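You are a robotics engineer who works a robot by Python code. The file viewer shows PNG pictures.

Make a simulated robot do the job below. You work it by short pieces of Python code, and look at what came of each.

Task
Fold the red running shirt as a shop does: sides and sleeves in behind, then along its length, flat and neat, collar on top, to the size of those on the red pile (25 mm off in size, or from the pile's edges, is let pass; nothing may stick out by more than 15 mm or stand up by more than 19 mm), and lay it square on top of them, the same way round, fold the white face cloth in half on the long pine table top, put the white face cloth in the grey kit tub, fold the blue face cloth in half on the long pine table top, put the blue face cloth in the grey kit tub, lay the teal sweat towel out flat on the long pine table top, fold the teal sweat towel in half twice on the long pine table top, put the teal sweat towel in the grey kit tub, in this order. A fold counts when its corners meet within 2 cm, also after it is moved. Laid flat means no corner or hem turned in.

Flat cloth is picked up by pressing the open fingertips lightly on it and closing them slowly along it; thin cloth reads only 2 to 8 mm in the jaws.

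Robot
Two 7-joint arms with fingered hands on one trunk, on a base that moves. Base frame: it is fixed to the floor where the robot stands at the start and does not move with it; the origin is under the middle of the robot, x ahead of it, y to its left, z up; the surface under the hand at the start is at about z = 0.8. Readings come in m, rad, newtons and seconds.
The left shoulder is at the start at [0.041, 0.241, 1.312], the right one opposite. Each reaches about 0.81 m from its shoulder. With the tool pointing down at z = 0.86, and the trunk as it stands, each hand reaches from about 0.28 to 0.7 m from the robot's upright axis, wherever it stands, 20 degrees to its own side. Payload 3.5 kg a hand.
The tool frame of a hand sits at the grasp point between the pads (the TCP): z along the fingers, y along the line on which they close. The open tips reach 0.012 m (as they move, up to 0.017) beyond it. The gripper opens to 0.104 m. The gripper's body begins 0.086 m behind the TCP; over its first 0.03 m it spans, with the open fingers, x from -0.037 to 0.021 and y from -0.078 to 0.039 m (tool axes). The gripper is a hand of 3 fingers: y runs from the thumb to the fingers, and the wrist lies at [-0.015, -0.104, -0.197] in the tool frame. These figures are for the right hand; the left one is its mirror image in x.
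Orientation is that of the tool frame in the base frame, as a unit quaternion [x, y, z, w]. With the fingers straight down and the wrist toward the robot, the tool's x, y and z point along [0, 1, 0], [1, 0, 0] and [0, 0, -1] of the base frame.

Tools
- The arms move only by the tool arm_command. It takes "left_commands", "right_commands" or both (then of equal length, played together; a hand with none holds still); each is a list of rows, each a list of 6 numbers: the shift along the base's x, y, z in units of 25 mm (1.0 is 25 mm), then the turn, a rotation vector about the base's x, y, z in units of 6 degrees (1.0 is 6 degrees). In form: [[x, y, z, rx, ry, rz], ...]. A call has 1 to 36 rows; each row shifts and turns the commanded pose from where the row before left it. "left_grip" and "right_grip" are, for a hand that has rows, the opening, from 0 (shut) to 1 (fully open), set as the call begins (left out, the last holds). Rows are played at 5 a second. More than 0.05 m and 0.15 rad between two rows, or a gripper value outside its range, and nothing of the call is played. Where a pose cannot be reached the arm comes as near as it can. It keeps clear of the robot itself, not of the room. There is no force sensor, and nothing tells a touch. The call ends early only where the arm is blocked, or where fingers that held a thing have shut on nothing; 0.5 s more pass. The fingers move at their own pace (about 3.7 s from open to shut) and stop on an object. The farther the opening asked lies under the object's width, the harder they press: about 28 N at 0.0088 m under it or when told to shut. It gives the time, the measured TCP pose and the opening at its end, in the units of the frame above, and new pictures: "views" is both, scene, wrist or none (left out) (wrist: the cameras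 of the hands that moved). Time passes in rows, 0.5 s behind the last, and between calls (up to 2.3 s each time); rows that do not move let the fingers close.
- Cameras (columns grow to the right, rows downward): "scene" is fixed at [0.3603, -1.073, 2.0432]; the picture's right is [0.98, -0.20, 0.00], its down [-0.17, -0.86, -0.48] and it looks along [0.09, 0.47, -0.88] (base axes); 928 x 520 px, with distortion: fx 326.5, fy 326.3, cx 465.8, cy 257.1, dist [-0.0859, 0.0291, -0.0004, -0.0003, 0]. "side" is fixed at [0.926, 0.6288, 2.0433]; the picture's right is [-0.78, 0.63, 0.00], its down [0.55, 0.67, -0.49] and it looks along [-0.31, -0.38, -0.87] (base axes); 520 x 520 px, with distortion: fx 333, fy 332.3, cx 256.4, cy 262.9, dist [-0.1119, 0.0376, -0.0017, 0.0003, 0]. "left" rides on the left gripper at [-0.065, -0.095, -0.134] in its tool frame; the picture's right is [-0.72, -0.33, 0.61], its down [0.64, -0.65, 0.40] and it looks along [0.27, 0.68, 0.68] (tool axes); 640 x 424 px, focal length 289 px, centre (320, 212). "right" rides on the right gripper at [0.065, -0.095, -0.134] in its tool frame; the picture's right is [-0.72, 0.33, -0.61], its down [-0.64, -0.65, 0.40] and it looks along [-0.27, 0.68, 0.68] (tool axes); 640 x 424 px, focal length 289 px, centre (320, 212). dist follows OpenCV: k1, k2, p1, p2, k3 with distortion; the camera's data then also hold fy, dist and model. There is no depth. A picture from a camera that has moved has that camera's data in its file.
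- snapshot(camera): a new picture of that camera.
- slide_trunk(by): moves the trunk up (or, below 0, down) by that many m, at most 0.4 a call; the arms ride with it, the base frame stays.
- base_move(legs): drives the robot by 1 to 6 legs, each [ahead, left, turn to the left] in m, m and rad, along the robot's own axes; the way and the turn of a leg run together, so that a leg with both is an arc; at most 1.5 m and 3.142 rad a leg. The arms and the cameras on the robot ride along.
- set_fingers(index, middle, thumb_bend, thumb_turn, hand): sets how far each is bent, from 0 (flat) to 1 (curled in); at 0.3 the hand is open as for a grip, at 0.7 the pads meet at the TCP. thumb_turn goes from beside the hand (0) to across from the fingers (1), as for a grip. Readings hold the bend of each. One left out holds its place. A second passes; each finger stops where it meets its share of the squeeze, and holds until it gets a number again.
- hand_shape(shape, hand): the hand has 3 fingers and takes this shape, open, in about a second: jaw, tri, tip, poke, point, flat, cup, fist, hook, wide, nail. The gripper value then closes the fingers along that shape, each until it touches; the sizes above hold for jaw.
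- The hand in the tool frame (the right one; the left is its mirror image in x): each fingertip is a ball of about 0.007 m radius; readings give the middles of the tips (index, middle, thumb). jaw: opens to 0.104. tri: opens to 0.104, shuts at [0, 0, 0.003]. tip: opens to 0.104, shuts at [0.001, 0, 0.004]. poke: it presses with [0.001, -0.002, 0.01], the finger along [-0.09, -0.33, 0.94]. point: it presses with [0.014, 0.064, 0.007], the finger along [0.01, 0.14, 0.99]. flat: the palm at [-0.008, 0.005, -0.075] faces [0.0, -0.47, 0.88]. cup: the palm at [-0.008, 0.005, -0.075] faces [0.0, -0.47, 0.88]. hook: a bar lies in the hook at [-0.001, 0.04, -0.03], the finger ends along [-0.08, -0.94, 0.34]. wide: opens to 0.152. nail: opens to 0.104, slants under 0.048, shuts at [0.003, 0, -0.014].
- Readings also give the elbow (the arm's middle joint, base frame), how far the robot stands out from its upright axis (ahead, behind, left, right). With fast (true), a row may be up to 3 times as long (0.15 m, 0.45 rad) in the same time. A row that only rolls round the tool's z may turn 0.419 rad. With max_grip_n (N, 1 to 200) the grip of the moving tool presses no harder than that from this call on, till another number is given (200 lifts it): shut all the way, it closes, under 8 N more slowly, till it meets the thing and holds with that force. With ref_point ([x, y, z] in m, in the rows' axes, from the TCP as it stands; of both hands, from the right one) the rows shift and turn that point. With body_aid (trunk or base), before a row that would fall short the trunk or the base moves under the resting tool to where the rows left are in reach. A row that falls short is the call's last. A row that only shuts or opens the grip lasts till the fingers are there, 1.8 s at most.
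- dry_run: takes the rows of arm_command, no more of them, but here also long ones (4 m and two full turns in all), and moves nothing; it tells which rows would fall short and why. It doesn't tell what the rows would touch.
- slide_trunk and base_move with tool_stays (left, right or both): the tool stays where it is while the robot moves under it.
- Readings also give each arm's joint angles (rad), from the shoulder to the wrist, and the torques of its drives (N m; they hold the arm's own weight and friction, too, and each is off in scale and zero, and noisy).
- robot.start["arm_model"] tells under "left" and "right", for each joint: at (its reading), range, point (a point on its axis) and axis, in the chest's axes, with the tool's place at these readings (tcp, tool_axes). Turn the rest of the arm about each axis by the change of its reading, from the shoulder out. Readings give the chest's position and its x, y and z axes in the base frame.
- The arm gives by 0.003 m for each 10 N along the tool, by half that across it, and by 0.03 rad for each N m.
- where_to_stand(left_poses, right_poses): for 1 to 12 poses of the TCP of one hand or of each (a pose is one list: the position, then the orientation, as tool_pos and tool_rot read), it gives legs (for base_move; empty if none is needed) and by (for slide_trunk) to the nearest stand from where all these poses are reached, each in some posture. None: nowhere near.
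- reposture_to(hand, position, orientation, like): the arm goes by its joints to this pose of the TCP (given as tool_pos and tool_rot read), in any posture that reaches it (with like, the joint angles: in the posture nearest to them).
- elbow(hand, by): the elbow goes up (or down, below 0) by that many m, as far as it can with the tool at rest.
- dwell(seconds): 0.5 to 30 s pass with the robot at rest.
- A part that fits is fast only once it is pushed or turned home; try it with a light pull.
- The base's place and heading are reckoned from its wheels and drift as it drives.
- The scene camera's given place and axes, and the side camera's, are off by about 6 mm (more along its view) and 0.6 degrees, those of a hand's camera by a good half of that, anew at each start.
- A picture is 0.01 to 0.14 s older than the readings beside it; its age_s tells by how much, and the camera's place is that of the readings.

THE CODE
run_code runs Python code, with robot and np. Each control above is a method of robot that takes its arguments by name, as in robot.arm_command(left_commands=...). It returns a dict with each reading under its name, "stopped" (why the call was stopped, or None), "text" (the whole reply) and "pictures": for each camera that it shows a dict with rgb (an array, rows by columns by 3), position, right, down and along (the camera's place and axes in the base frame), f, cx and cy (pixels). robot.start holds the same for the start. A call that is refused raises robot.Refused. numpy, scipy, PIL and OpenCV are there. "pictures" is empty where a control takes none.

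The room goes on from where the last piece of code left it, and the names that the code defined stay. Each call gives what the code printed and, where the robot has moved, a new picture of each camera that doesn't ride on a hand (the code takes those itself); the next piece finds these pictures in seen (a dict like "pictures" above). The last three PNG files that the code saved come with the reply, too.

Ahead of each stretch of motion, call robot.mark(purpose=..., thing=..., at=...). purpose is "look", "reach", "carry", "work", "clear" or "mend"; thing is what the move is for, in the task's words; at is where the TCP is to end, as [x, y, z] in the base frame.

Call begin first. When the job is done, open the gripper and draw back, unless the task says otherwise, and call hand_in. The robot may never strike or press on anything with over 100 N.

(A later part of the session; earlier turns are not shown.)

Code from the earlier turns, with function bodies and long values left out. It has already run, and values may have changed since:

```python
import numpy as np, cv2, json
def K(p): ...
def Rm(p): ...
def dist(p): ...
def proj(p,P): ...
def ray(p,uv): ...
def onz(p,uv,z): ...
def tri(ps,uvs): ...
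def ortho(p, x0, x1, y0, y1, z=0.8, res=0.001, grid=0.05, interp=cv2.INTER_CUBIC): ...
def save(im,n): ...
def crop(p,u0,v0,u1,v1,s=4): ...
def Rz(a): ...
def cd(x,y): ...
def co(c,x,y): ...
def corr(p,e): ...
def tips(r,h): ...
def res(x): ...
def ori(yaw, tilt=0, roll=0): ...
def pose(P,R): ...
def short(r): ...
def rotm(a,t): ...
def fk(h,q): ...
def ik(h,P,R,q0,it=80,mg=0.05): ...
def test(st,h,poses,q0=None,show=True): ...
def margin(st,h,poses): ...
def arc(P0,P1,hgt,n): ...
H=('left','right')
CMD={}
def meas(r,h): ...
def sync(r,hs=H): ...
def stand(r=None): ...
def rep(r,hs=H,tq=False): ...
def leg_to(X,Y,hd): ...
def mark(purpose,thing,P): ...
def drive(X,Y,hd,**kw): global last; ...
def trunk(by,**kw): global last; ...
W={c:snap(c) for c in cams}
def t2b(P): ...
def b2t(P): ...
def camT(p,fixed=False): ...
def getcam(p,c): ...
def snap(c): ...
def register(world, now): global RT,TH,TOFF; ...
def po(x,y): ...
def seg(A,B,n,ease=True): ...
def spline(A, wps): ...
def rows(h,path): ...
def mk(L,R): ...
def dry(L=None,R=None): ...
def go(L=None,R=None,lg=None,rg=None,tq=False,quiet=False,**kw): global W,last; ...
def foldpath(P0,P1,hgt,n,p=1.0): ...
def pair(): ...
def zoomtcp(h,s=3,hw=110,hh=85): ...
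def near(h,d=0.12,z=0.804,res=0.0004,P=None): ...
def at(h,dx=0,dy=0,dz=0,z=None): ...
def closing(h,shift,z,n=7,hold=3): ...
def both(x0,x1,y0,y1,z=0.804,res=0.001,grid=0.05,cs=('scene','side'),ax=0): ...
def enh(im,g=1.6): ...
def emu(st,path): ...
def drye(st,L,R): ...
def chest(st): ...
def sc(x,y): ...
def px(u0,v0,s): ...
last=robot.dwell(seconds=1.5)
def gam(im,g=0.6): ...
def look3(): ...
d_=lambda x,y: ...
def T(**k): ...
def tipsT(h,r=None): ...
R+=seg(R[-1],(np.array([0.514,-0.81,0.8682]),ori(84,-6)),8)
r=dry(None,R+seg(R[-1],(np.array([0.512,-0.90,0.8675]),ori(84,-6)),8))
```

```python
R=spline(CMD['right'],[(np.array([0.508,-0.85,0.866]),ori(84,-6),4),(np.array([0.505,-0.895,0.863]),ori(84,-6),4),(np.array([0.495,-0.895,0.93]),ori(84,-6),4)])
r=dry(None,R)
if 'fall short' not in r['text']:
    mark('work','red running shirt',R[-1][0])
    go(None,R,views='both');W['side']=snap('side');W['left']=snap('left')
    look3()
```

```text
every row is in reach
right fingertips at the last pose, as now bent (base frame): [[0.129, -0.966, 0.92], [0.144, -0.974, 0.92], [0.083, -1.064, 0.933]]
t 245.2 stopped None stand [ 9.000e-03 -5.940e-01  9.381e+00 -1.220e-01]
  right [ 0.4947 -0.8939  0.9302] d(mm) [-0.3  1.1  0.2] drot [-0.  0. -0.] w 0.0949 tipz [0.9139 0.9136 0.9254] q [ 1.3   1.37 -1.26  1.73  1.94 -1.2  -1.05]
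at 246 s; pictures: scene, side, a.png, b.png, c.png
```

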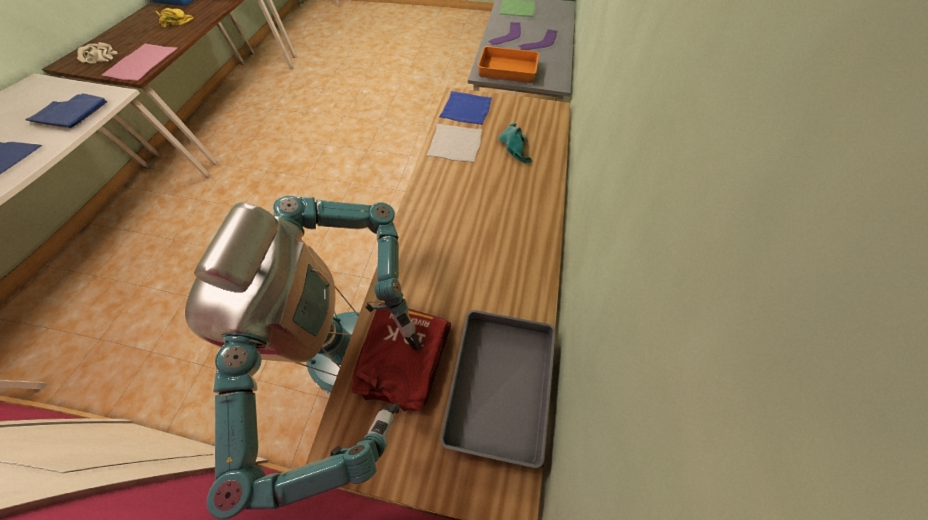

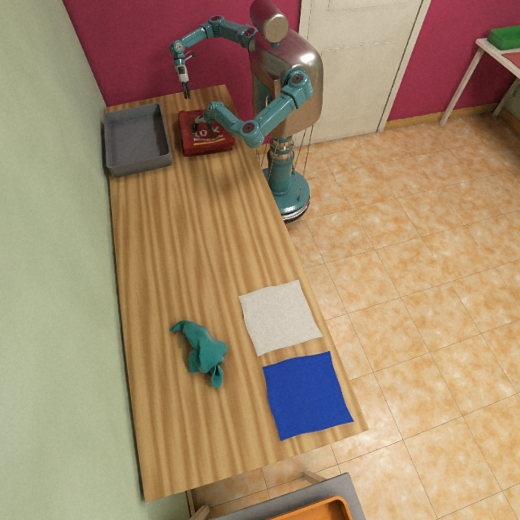

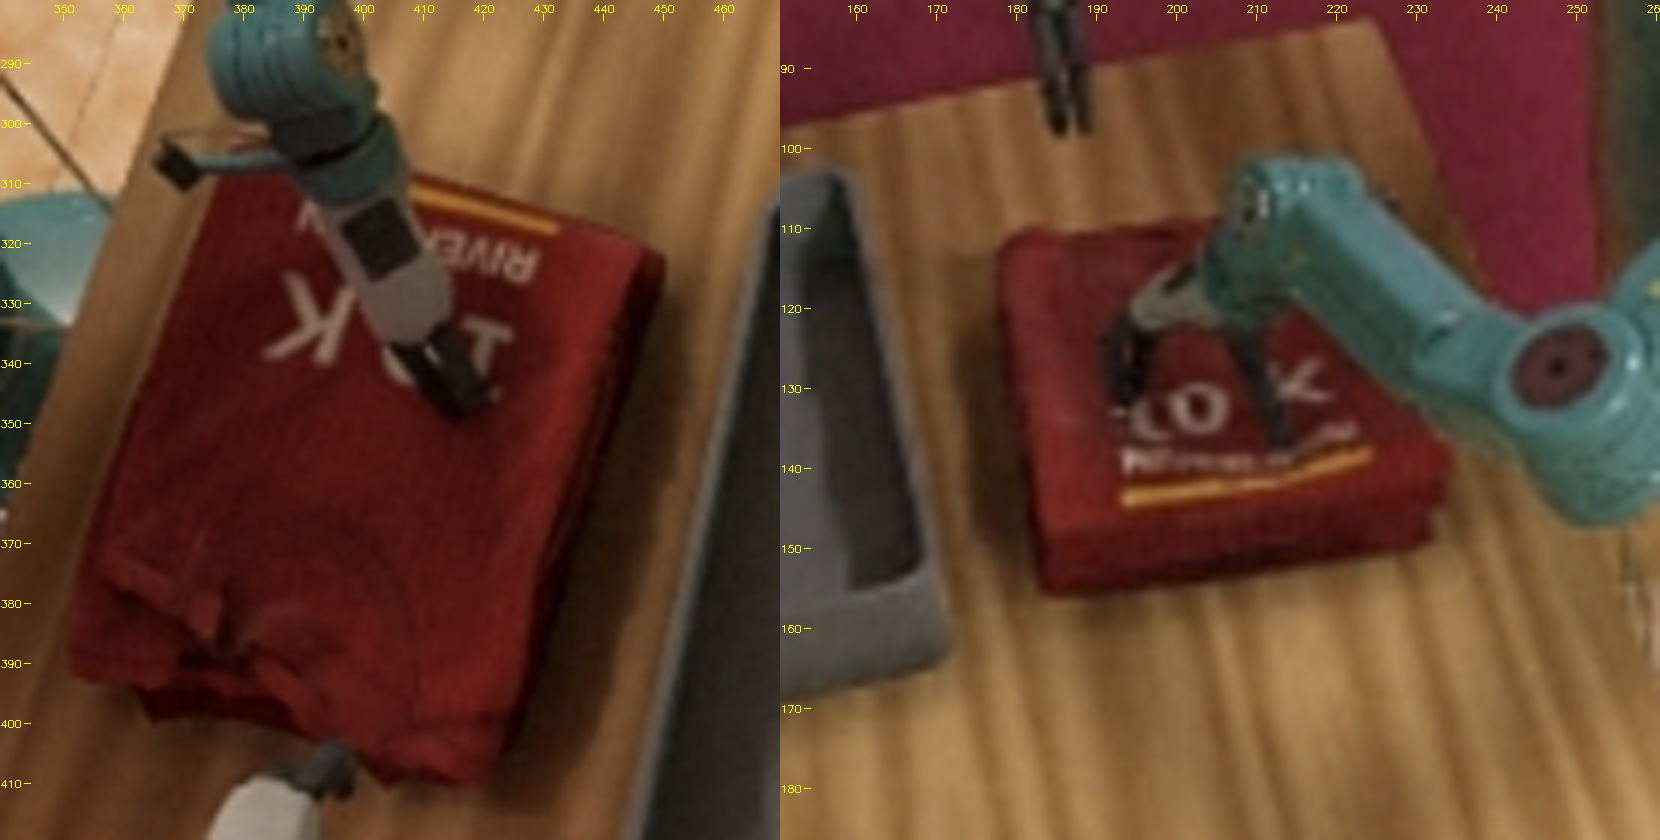

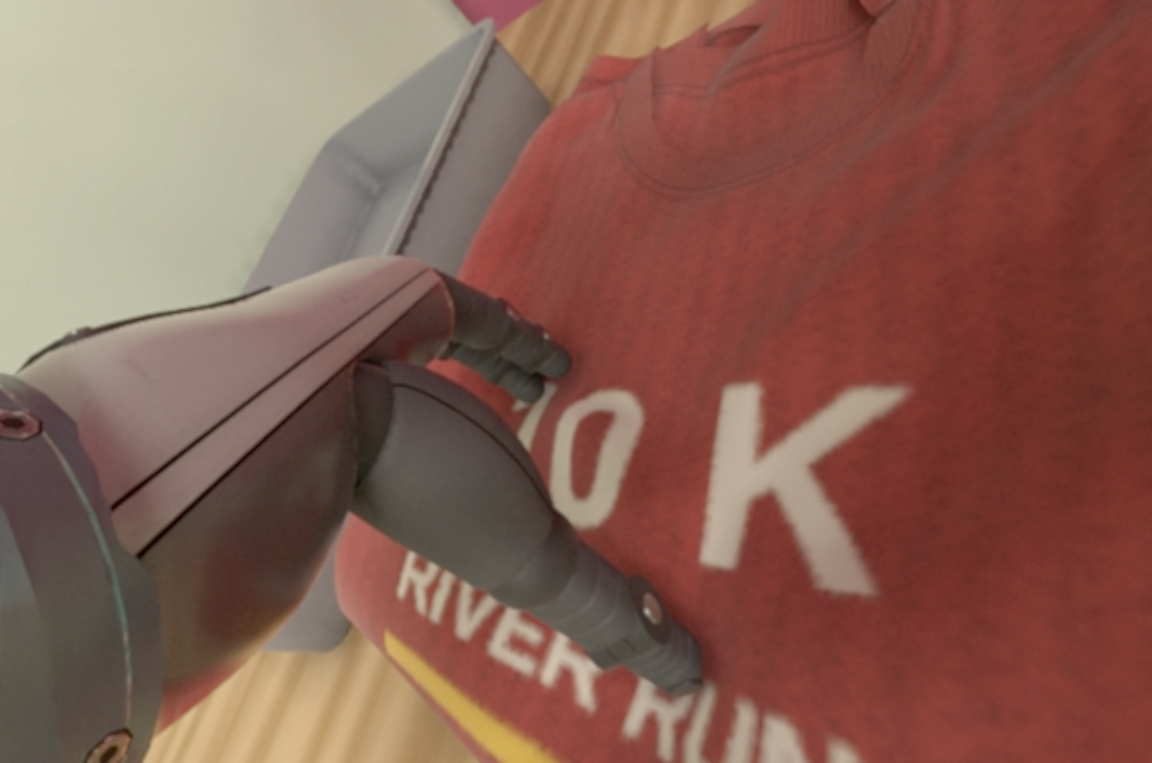

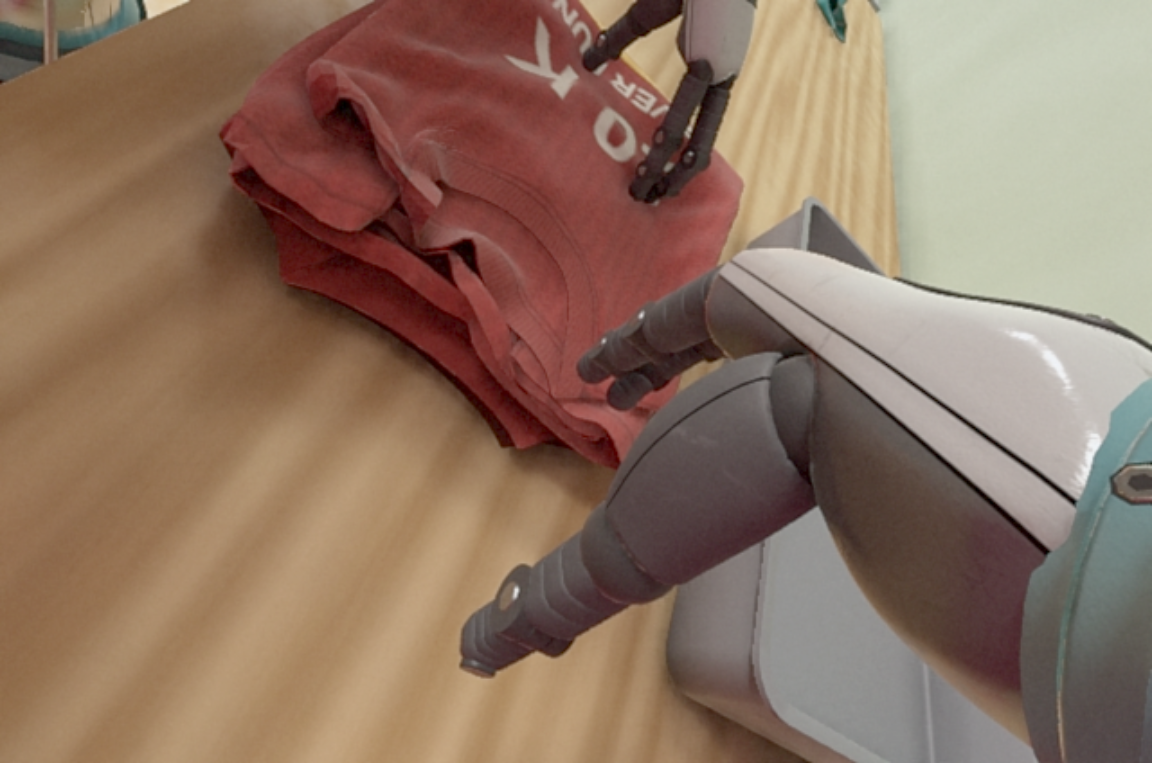

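```python
save(gam(crop(W['right'],110,0,370,270,4)),'a')
save(np.hstack([gam(ortho(W[c],0.26,0.62,-0.88,-0.62,z=0.852,res=0.0004,grid=0.02)) for c in ('right','scene')]),'b')
print('shoulder crest',T(right=(312,65),scene=(105,565)))
print('collar fold tip',T(right=(440,200),scene=(220,600)))
print('hem near corner',T(right=(222,133),scene=(72,675)))
print('hem flap corner',T(right=(352,230),scene=(170,685)))
st=stand()
for yaw in (84,70,55,40):
  for X in (0.39,0.34):
    print(yaw,X,[round(margin(st,'right',[((X-0.054*np.cos(np.radians(yaw)),Y-0.054*np.sin(np.radians(yaw)),0.867),ori(yaw,-6))]),3) for Y in (-0.68,-0.76,-0.84)])
```

```text
shoulder crest (array([ 0.326, -0.75 ,  0.866]), [0.002, 0.002])
collar fold tip (array([ 0.401, -0.754,  0.855]), [0.003, 0.003])
hem near corner (array([ 0.328, -0.813,  0.865]), [0.002, 0.002])
hem flap corner (array([ 0.383, -0.804,  0.853]), [0.0005, 0.0005])
84 0.39 [np.float64(0.046), np.float64(0.056), np.float64(0.085)]
84 0.34 [np.float64(0.001), np.float64(0.012), np.float64(0.046)]
70 0.39 [np.float64(0.016), np.float64(0.026), np.float64(0.057)]
70 0.34 [np.float64(-0.028), np.float64(-0.017), np.float64(0.02)]
55 0.39 [np.float64(-0.014), np.float64(-0.007), np.float64(0.025)]
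55 0.34 [np.float64(-0.056), np.float64(-0.047), np.float64(-0.011)]
40 0.39 [np.float64(-0.035), np.float64(-0.035), np.float64(-0.008)]
40 0.34 [np.float64(-0.074), np.float64(-0.074), np.float64(-0.041)]
at 246 s; pictures: a.png, b.png
```

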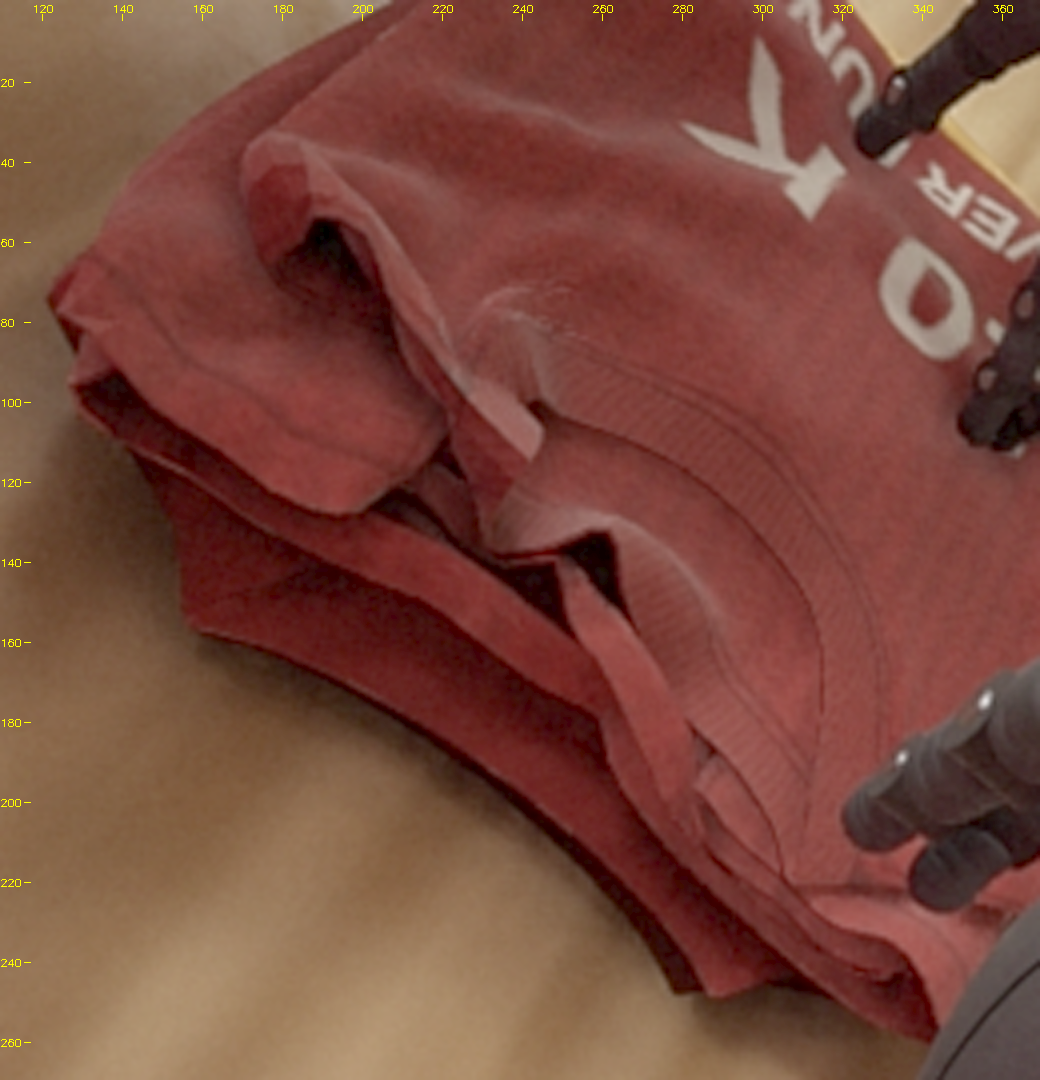

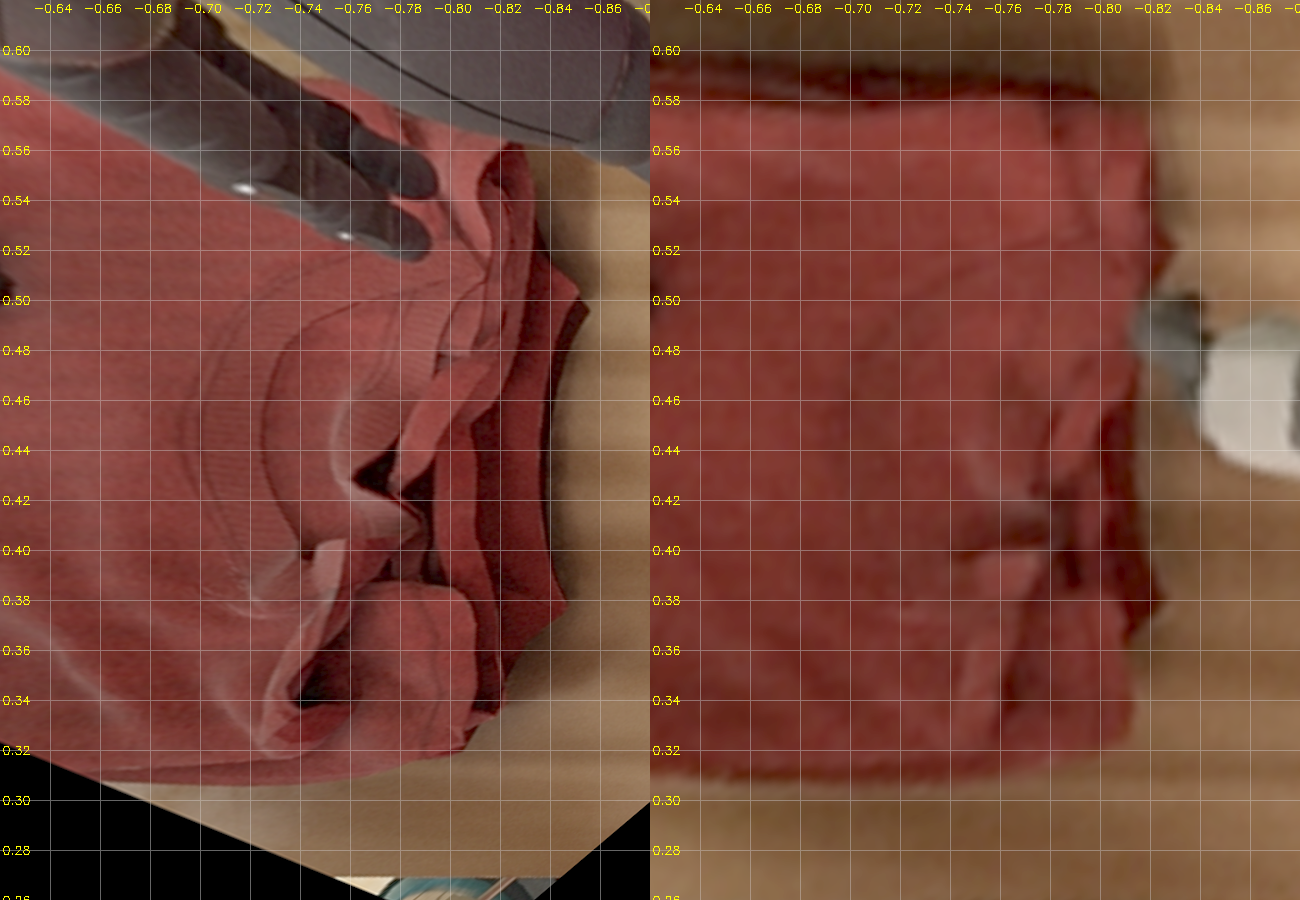

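```python
def tipP(X,Y,zb,yaw,tilt=-6,yy=0.054):
    # TCP pose so that the finger pair's middle is at X,Y and its underside at zb
    R_=ori(yaw,tilt);P=np.array([X,Y,zb+0.007])-R_@np.array([-0.002,yy,0.0035]);return (P,R_)
A=tipP(0.385,-0.69,0.8503,92);B=tipP(0.377,-0.79,0.8495,90);C=tipP(0.375,-0.835,0.847,90)
print(A[0],B[0],C[0])
R=spline(CMD['right'],[(A[0]+[0.02,-0.03,0.06],ori(90,-6),7),(A[0],A[1],5)])
R+=spline(A,[(B[0],B[1],9),(C[0],C[1],4),(C[0]+[0.02,-0.005,0.065],C[1],4)])
r=dry(None,R)
if 'fall short' not in r['text']:
    mark('work','red running shirt',R[-1][0])
    go(None,R,views='both');W['side']=snap('side');W['left']=snap('left')
    look3()
```

```text
[ 0.3848627  -0.74337564  0.86642536] [ 0.375      -0.84333833  0.86562536] [ 0.373      -0.88833833  0.86312536]
every row is in reach
right fingertips at the last pose, as now bent (base frame): [[0.029, -0.924, 0.918], [0.045, -0.931, 0.918], [-0.006, -1.027, 0.931]]
t 251.9 stopped None stand [ 9.000e-03 -5.940e-01  9.381e+00 -1.230e-01]
  right [ 0.3921 -0.8933  0.928 ] d(mm) [-0.9  0.  -0.1] drot [-0.2 -0.1  0.1] w 0.0939 tipz [0.9116 0.9113 0.9233] q [ 1.18  1.65 -1.26  2.12  1.98 -1.07 -1.1 ]
at 252 s; pictures: scene, side, a.png, b.png, c.png
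```

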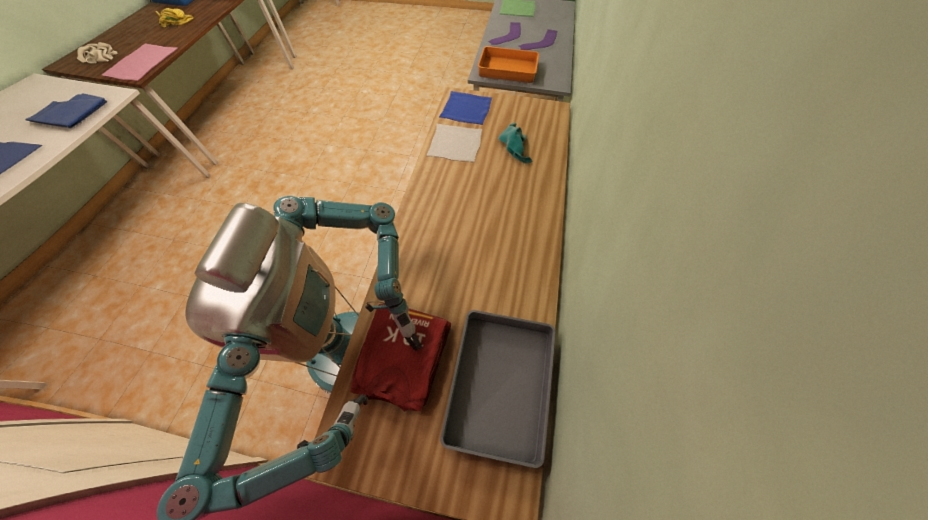

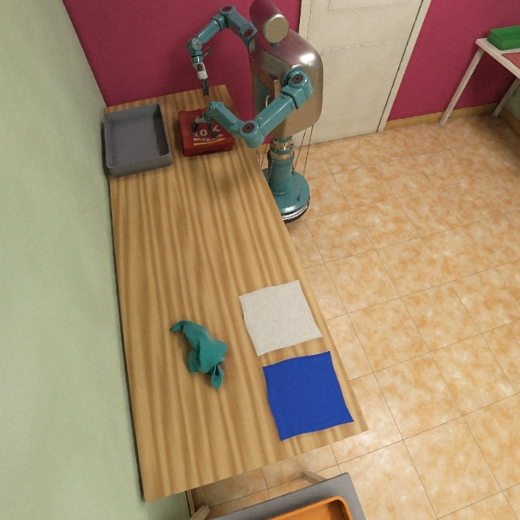

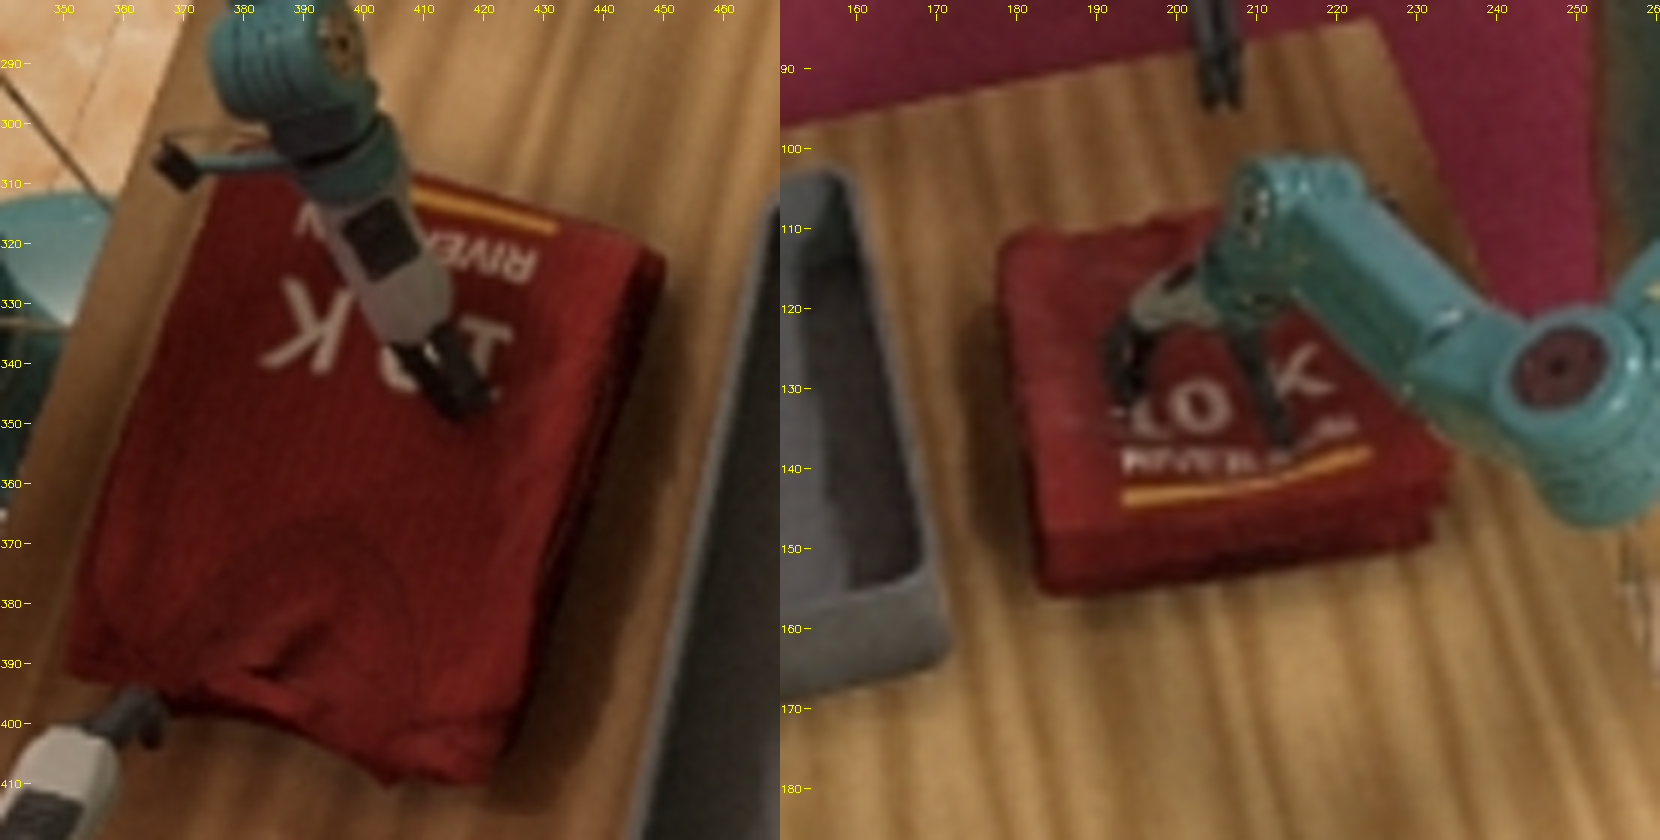

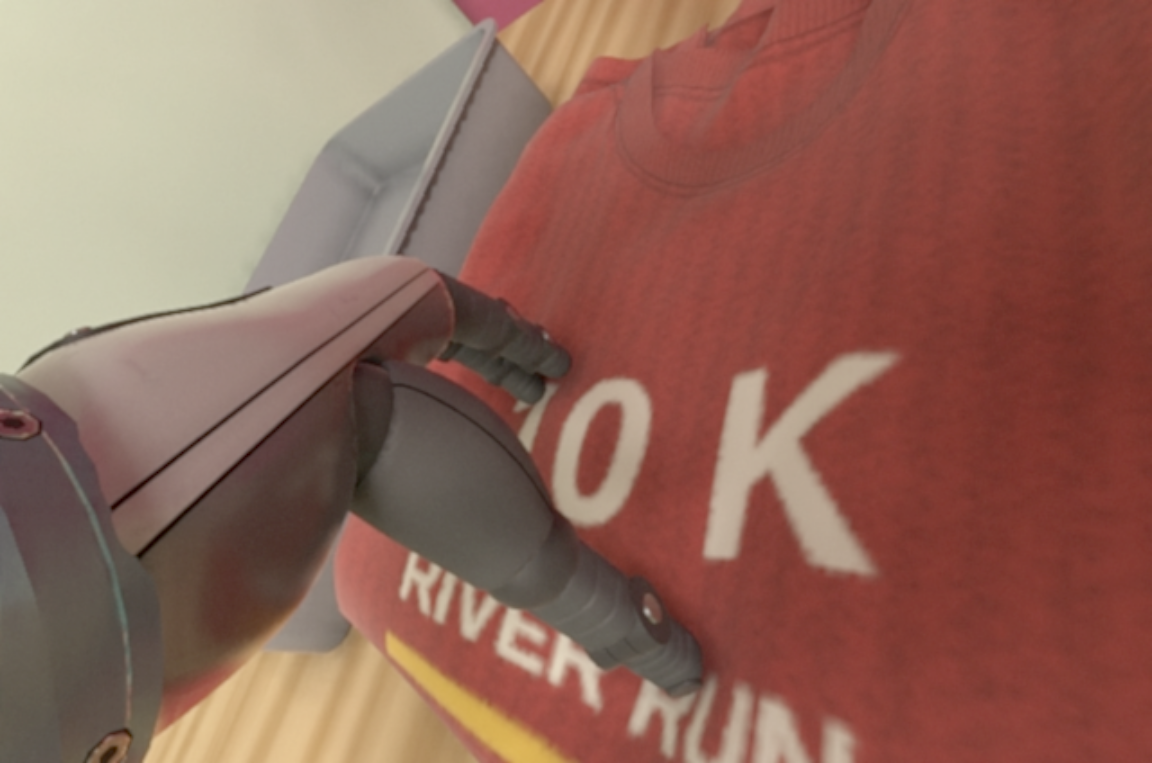

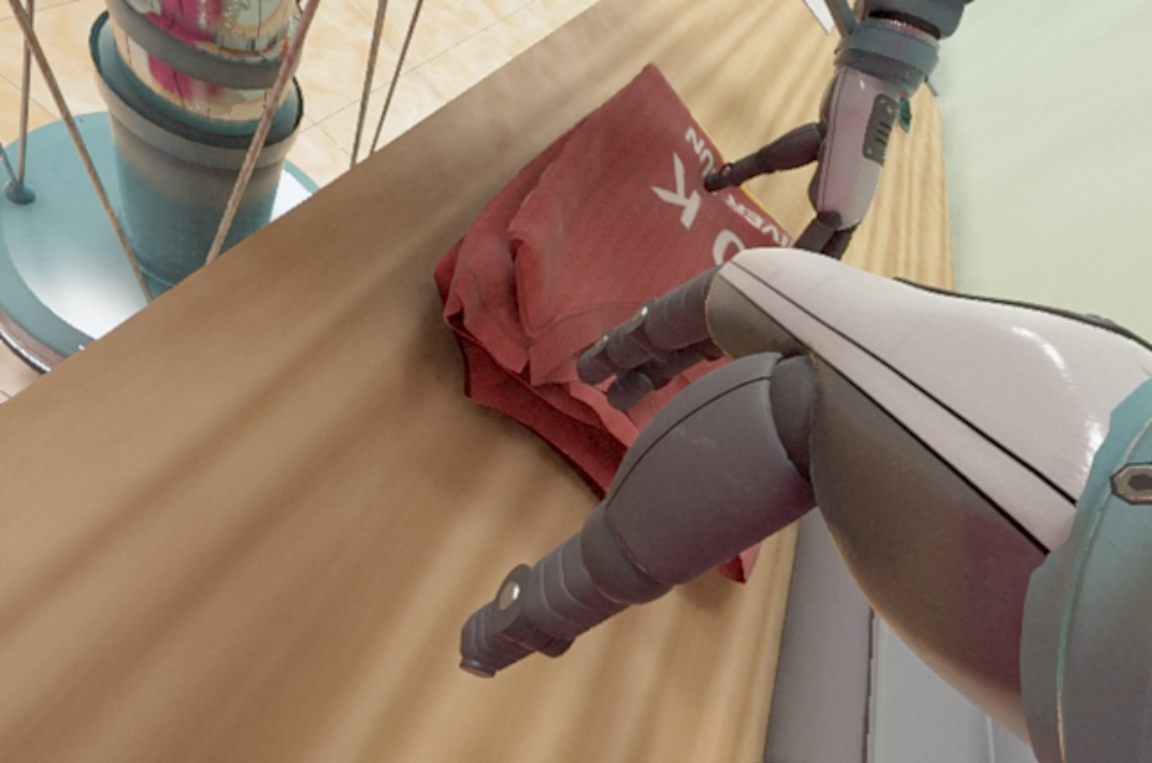

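```python
L=spline(CMD['left'],[(np.array([0.466,-0.57,0.905]),ori(-45,0),3),(np.array([0.45,-0.50,0.96]),ori(-55,0),7)])
R=spline(CMD['right'],[(np.array([0.44,-0.86,0.95]),ori(88,-4),4),(np.array([0.53,-0.77,0.96]),ori(80,0),6)])
r=dry(L,R)
if 'fall short' not in r['text']:
    mark('reach','red running shirt',R[-1][0])
    go(L,R,views='both');W['side']=snap('side')
    S1={c:W[c] for c in W}
    look3()
```

```text
every row is in reach
left fingertips at the last pose, as now bent (base frame): [[0.223, -0.692, 0.958], [0.239, -0.689, 0.956], [0.202, -0.575, 0.958]]
right fingertips at the last pose, as now bent (base frame): [[0.211, -0.865, 0.956], [0.226, -0.873, 0.956], [0.159, -0.96, 0.957]]
t 254.4 stopped None stand [ 9.000e-03 -5.940e-01  9.381e+00 -1.220e-01]
  left [ 0.4497 -0.5007  0.96  ] d(mm) [-0.3 -0.7  0. ] drot [-0.  -0.2 -0.1] w 0.1011 tipz [0.9514 0.9494 0.9506] q [ 1.49  0.59 -1.42  1.96  1.26 -1.04  0.26]
  right [ 0.5301 -0.7692  0.9598] d(mm) [ 0.1  0.8 -0.2] drot [-0.   0.1  0.4] w 0.0939 tipz [0.9491 0.9487 0.9492] q [ 1.37  1.11 -1.23  1.75  1.84 -1.12 -0.71]
at 254 s; pictures: scene, side, a.png, b.png, c.png
```

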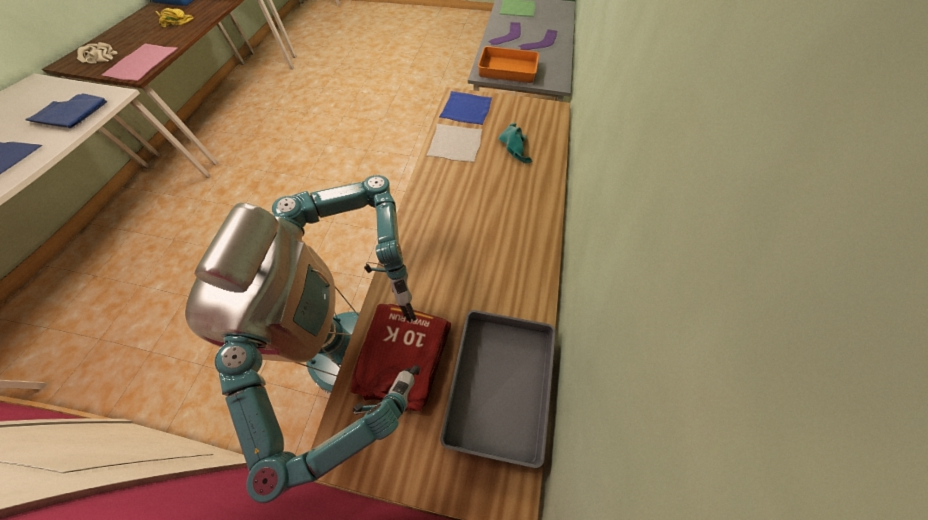

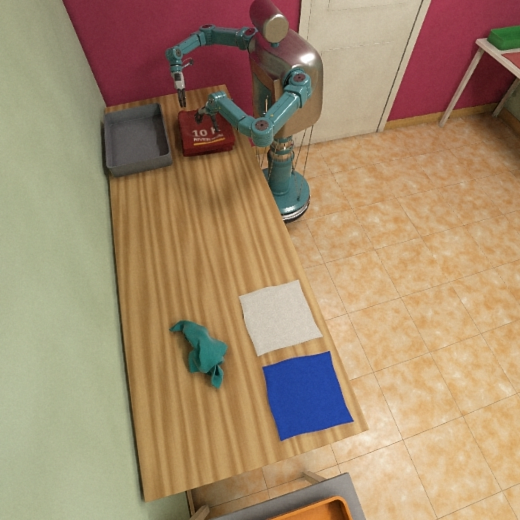

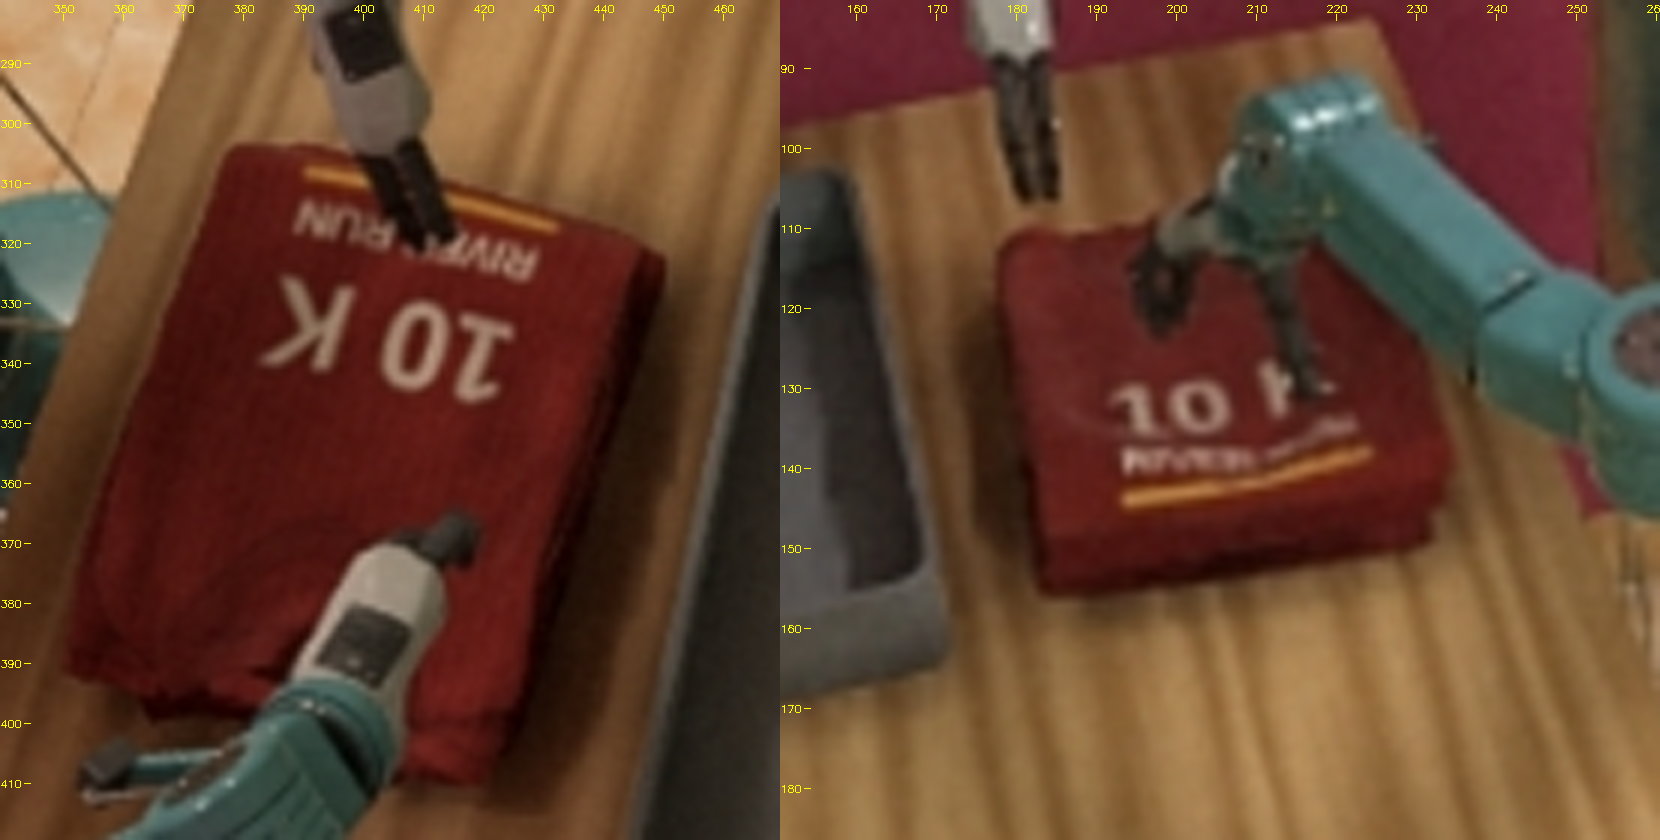

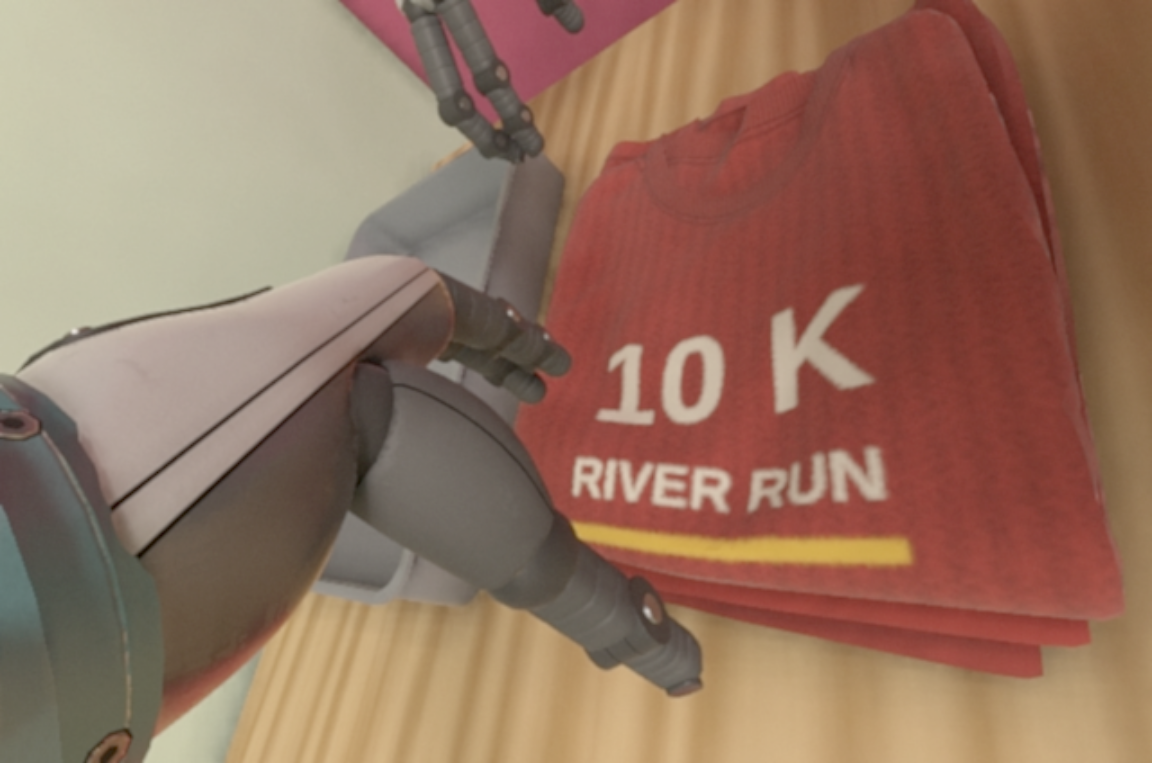

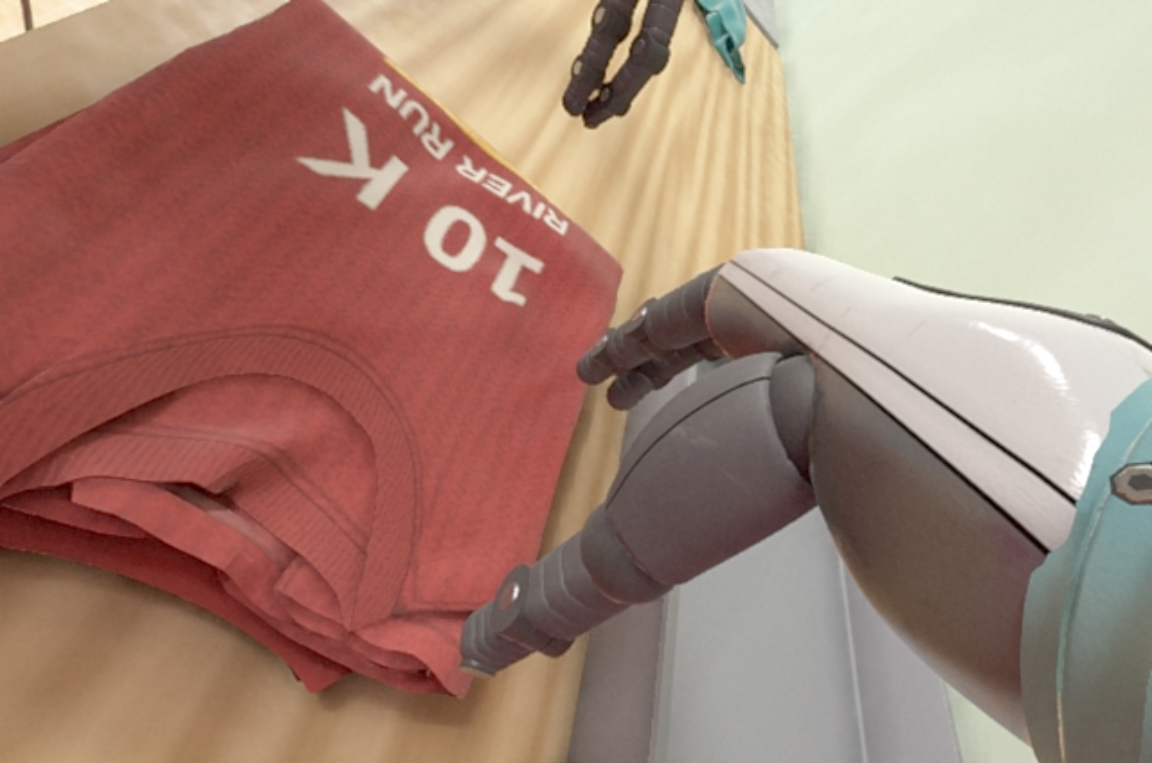

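```python
def avgsnap(c,n=4):
    ps=[snap(c) for i in range(n)];p=dict(ps[0]);p['rgb']=np.mean([q['rgb'].astype(np.float32) for q in ps],0);return p
def sweep(pa,pb,x0,x1,y0,y1,z0,z1,res=0.001,dz=0.001,win=25,s1=1.2,s2=5):
    zs=np.arange(z0,z1,dz);sc=[]
    def g(p,z):
        im=ortho(p,x0,x1,y0,y1,z=z,res=res,grid=0,interp=cv2.INTER_LINEAR).astype(np.float32)
        a=np.log(im.sum(2)+30);a=cv2.GaussianBlur(a,(0,0),s1)-cv2.GaussianBlur(a,(0,0),s2)
        return a/np.sqrt(cv2.GaussianBlur(a*a,(0,0),6)+1e-6)
    for z in zs:
        a=g(pa,z);b=g(pb,z);f=lambda m:cv2.GaussianBlur(m,(0,0),win/3)
        sc.append(f(a*b)/np.sqrt(f(a*a)*f(b*b)+1e-9))
    sc=np.array(sc);return zs[sc.argmax(0)],sc.max(0)
def showh(Z,Q,x1,y1,res,lo,hi,th=0.35,s=2,step=0.03):
    im=cv2.applyColorMap(np.clip((Z-lo)/(hi-lo)*255,0,255).astype(np.uint8),cv2.COLORMAP_JET)[...,::-1].copy();im[Q<th]=60
    im=cv2.resize(im,None,fx=s,fy=s,interpolation=cv2.INTER_NEAREST);k=int(step/res)
    for i in range(k//2,Z.shape[0],k):
        cv2.putText(im,'%.2f'%(x1-i*res),(0,i*s+4),0,0.4,(255,255,255),1)
        for j in range(k//2+k,Z.shape[1],k):
            if Q[i,j]>=th: cv2.putText(im,'%d'%round(Z[i,j]*1000),(j*s-12,i*s+4),0,0.42,(0,0,0),1)
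    for j in range(k//2+k,Z.shape[1],k): cv2.putText(im,'%.2f'%(y1-j*res),(j*s-18,10),0,0.4,(255,255,255),1)
    return im
A1={c:avgsnap(c) for c in H}
Z,Q=sweep(A1['left'],A1['right'],0.28,0.63,-0.86,-0.43,0.83,0.90)
save(showh(Z,Q,0.63,-0.43,0.001,0.84,0.89),'a')
for n,k in dict(Ktr=dict(left=(864,285),right=(297,159)),Kbr=dict(left=(874,386),right=(342,107)),Kst=dict(left=(772,316),right=(373,210)),Ksb=dict(left=(774,413),right=(409,169)),
  one_top=dict(left=(641,345),right=(494,297)),one_base=dict(left=(597,419),right=(544,264)),N=dict(left=(887,498),right=(381,75)),R=dict(left=(572,495),right=(567,225)),
  nearcorner=dict(left=(1122,612),scene=(232,147)),bar=dict(left=(911,551),scene=(305,171))).items(): print(n,T(**k))
save(np.hstack([gam(ortho(W[c],0.27,0.64,-0.87,-0.43,z=0.858,res=0.0005,grid=0.02)) for c in ('left','right')]),'b')
```

```text
Ktr (array([ 0.38 , -0.62 ,  0.864]), [0.0004, 0.0004])
Kbr (array([ 0.378, -0.566,  0.867]), [0.001, 0.001])
Kst (array([ 0.423, -0.616,  0.862]), [0.0002, 0.0002])
Ksb (array([ 0.424, -0.562,  0.858]), [0.0004, 0.0004])
one_top (array([ 0.506, -0.617,  0.861]), [0.0008, 0.0008])
one_base (array([ 0.527, -0.567,  0.867]), [0.0001, 0.0001])
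N (array([ 0.378, -0.517,  0.868]), [0.0001, 0.0001])
R (array([ 0.532, -0.52 ,  0.873]), [0.0009, 0.0009])
nearcorner (array([ 0.319, -0.484,  0.862]), [0.0016, 0.0016])
bar (array([ 0.372, -0.496,  0.875]), [0.0013, 0.0013])
at 254 s; pictures: a.png, b.png
```

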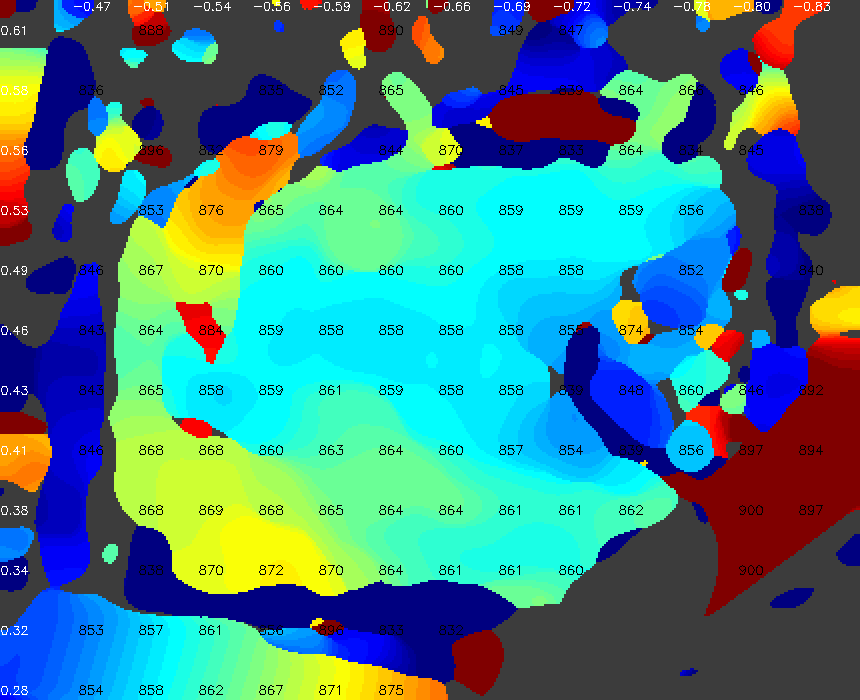

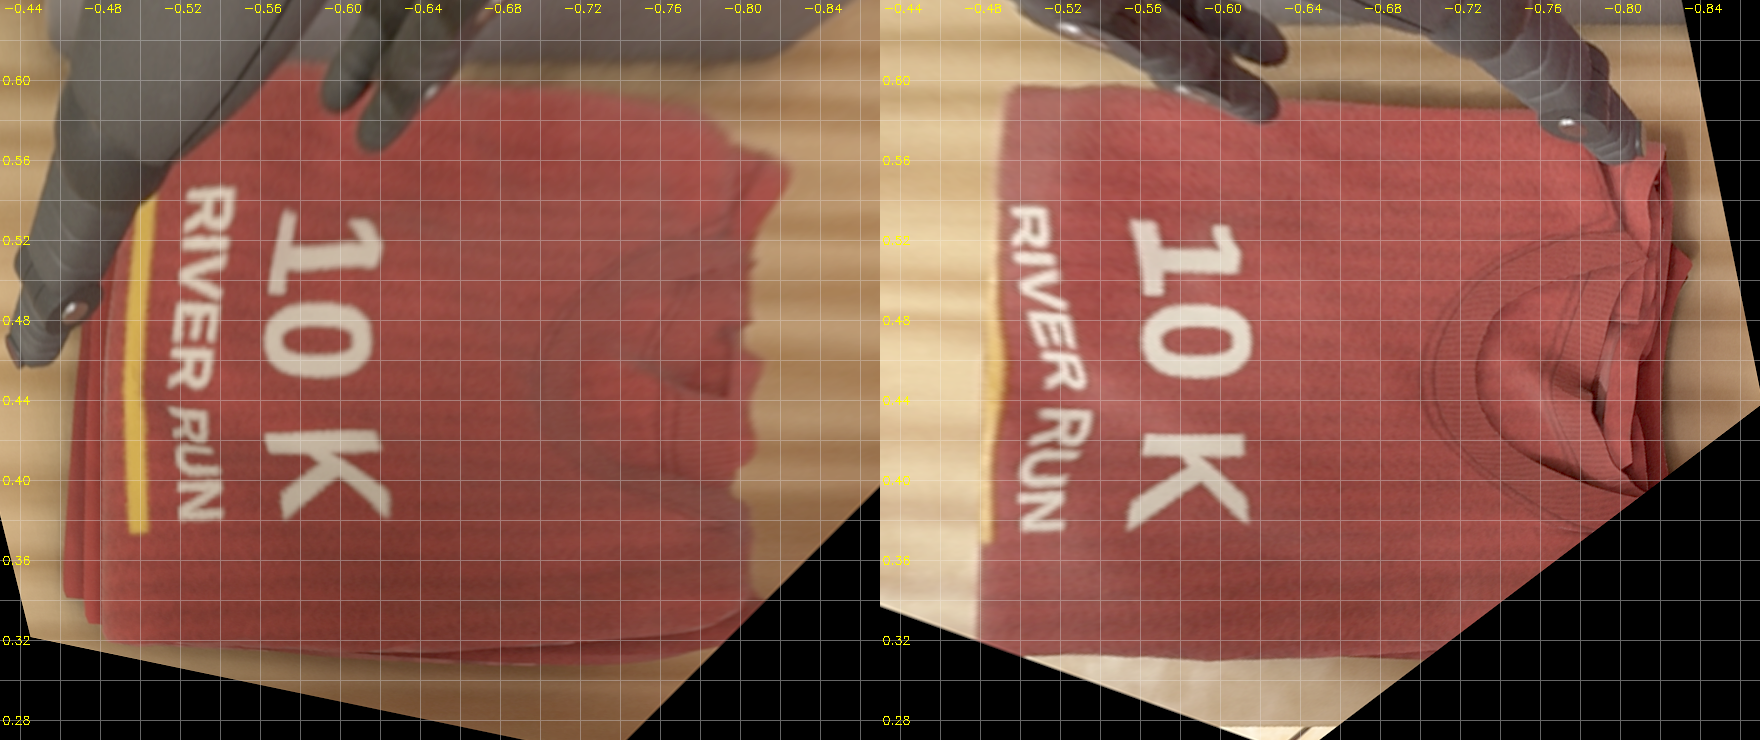

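```python
mark('work','red running shirt',CMD['left'][0])
last=robot.hand_shape(shape='flat',hand='left')
print(last['text'][:1200])
P_,R_=meas(last,'left')[:2]
W['left']=snap('left');W['right']=snap('right');W['scene']=snap('scene');W['side']=snap('side')
look3()
```

```text
time: 255.3
left_tool_pos: [0.2152, -0.6341, 0.9598]
left_tool_rot: [0.994, 0.112, 0.001, 0.0]
left_grip_width: 0.0
left_shape: flat
left_bend: [0.01, 0.03, 0.33, 0.12]
left_fingertips: [[-0.0111, 0.0932, -0.0207], [0.0105, 0.1017, -0.0149], [-0.0473, 0.0527, -0.0449]]
left_joint angles: [1.494, 0.59, -1.417, 1.96, 1.26, -1.038, 0.258]
left_joint torques: [17.2, -0.21, 7.43, 1.14, -0.15, 0.71, 0.14]
left_elbow: [0.178, -0.251, 1.135]
right_tool_pos: [0.1889, -0.9131, 0.9597]
right_tool_rot: [0.272, 0.962, 0.0, -0.001]
right_grip_width: 0.0939
right_shape: jaw
right_bend: [0.34, 0.34, 0.33, 0.98]
right_fingertips: [[0.0063, 0.0529, 0.0037], [-0.0115, 0.0535, 0.004], [-0.0007, -0.055, 0.0036]]
right_joint angles: [1.372, 1.11, -1.23, 1.751, 1.836, -1.117, -0.71]
right_joint torques: [9.76, 2.49, 5.32, 1.02, 0.44, 0.44, 0.0]
right_elbow: [-0.121, -1.09, 1.144]
trunk travel left (down, up): [-0.285, 0.469]
robot x, y, heading: [-0.2277, -0.5552, -0.221]
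stands out: [0.53, 0.24, 0.45, 0.57]
chest position: [-0.1804, -0.5654, 1.1906]
chest axes: [[0.9663, -0.2158, -0.14], [0.218, 0.976, 0.0], [0.1367, -0.0305, 0.9901]]
at 255 s; pictures: scene, side, a.png, b.png, c.png
```

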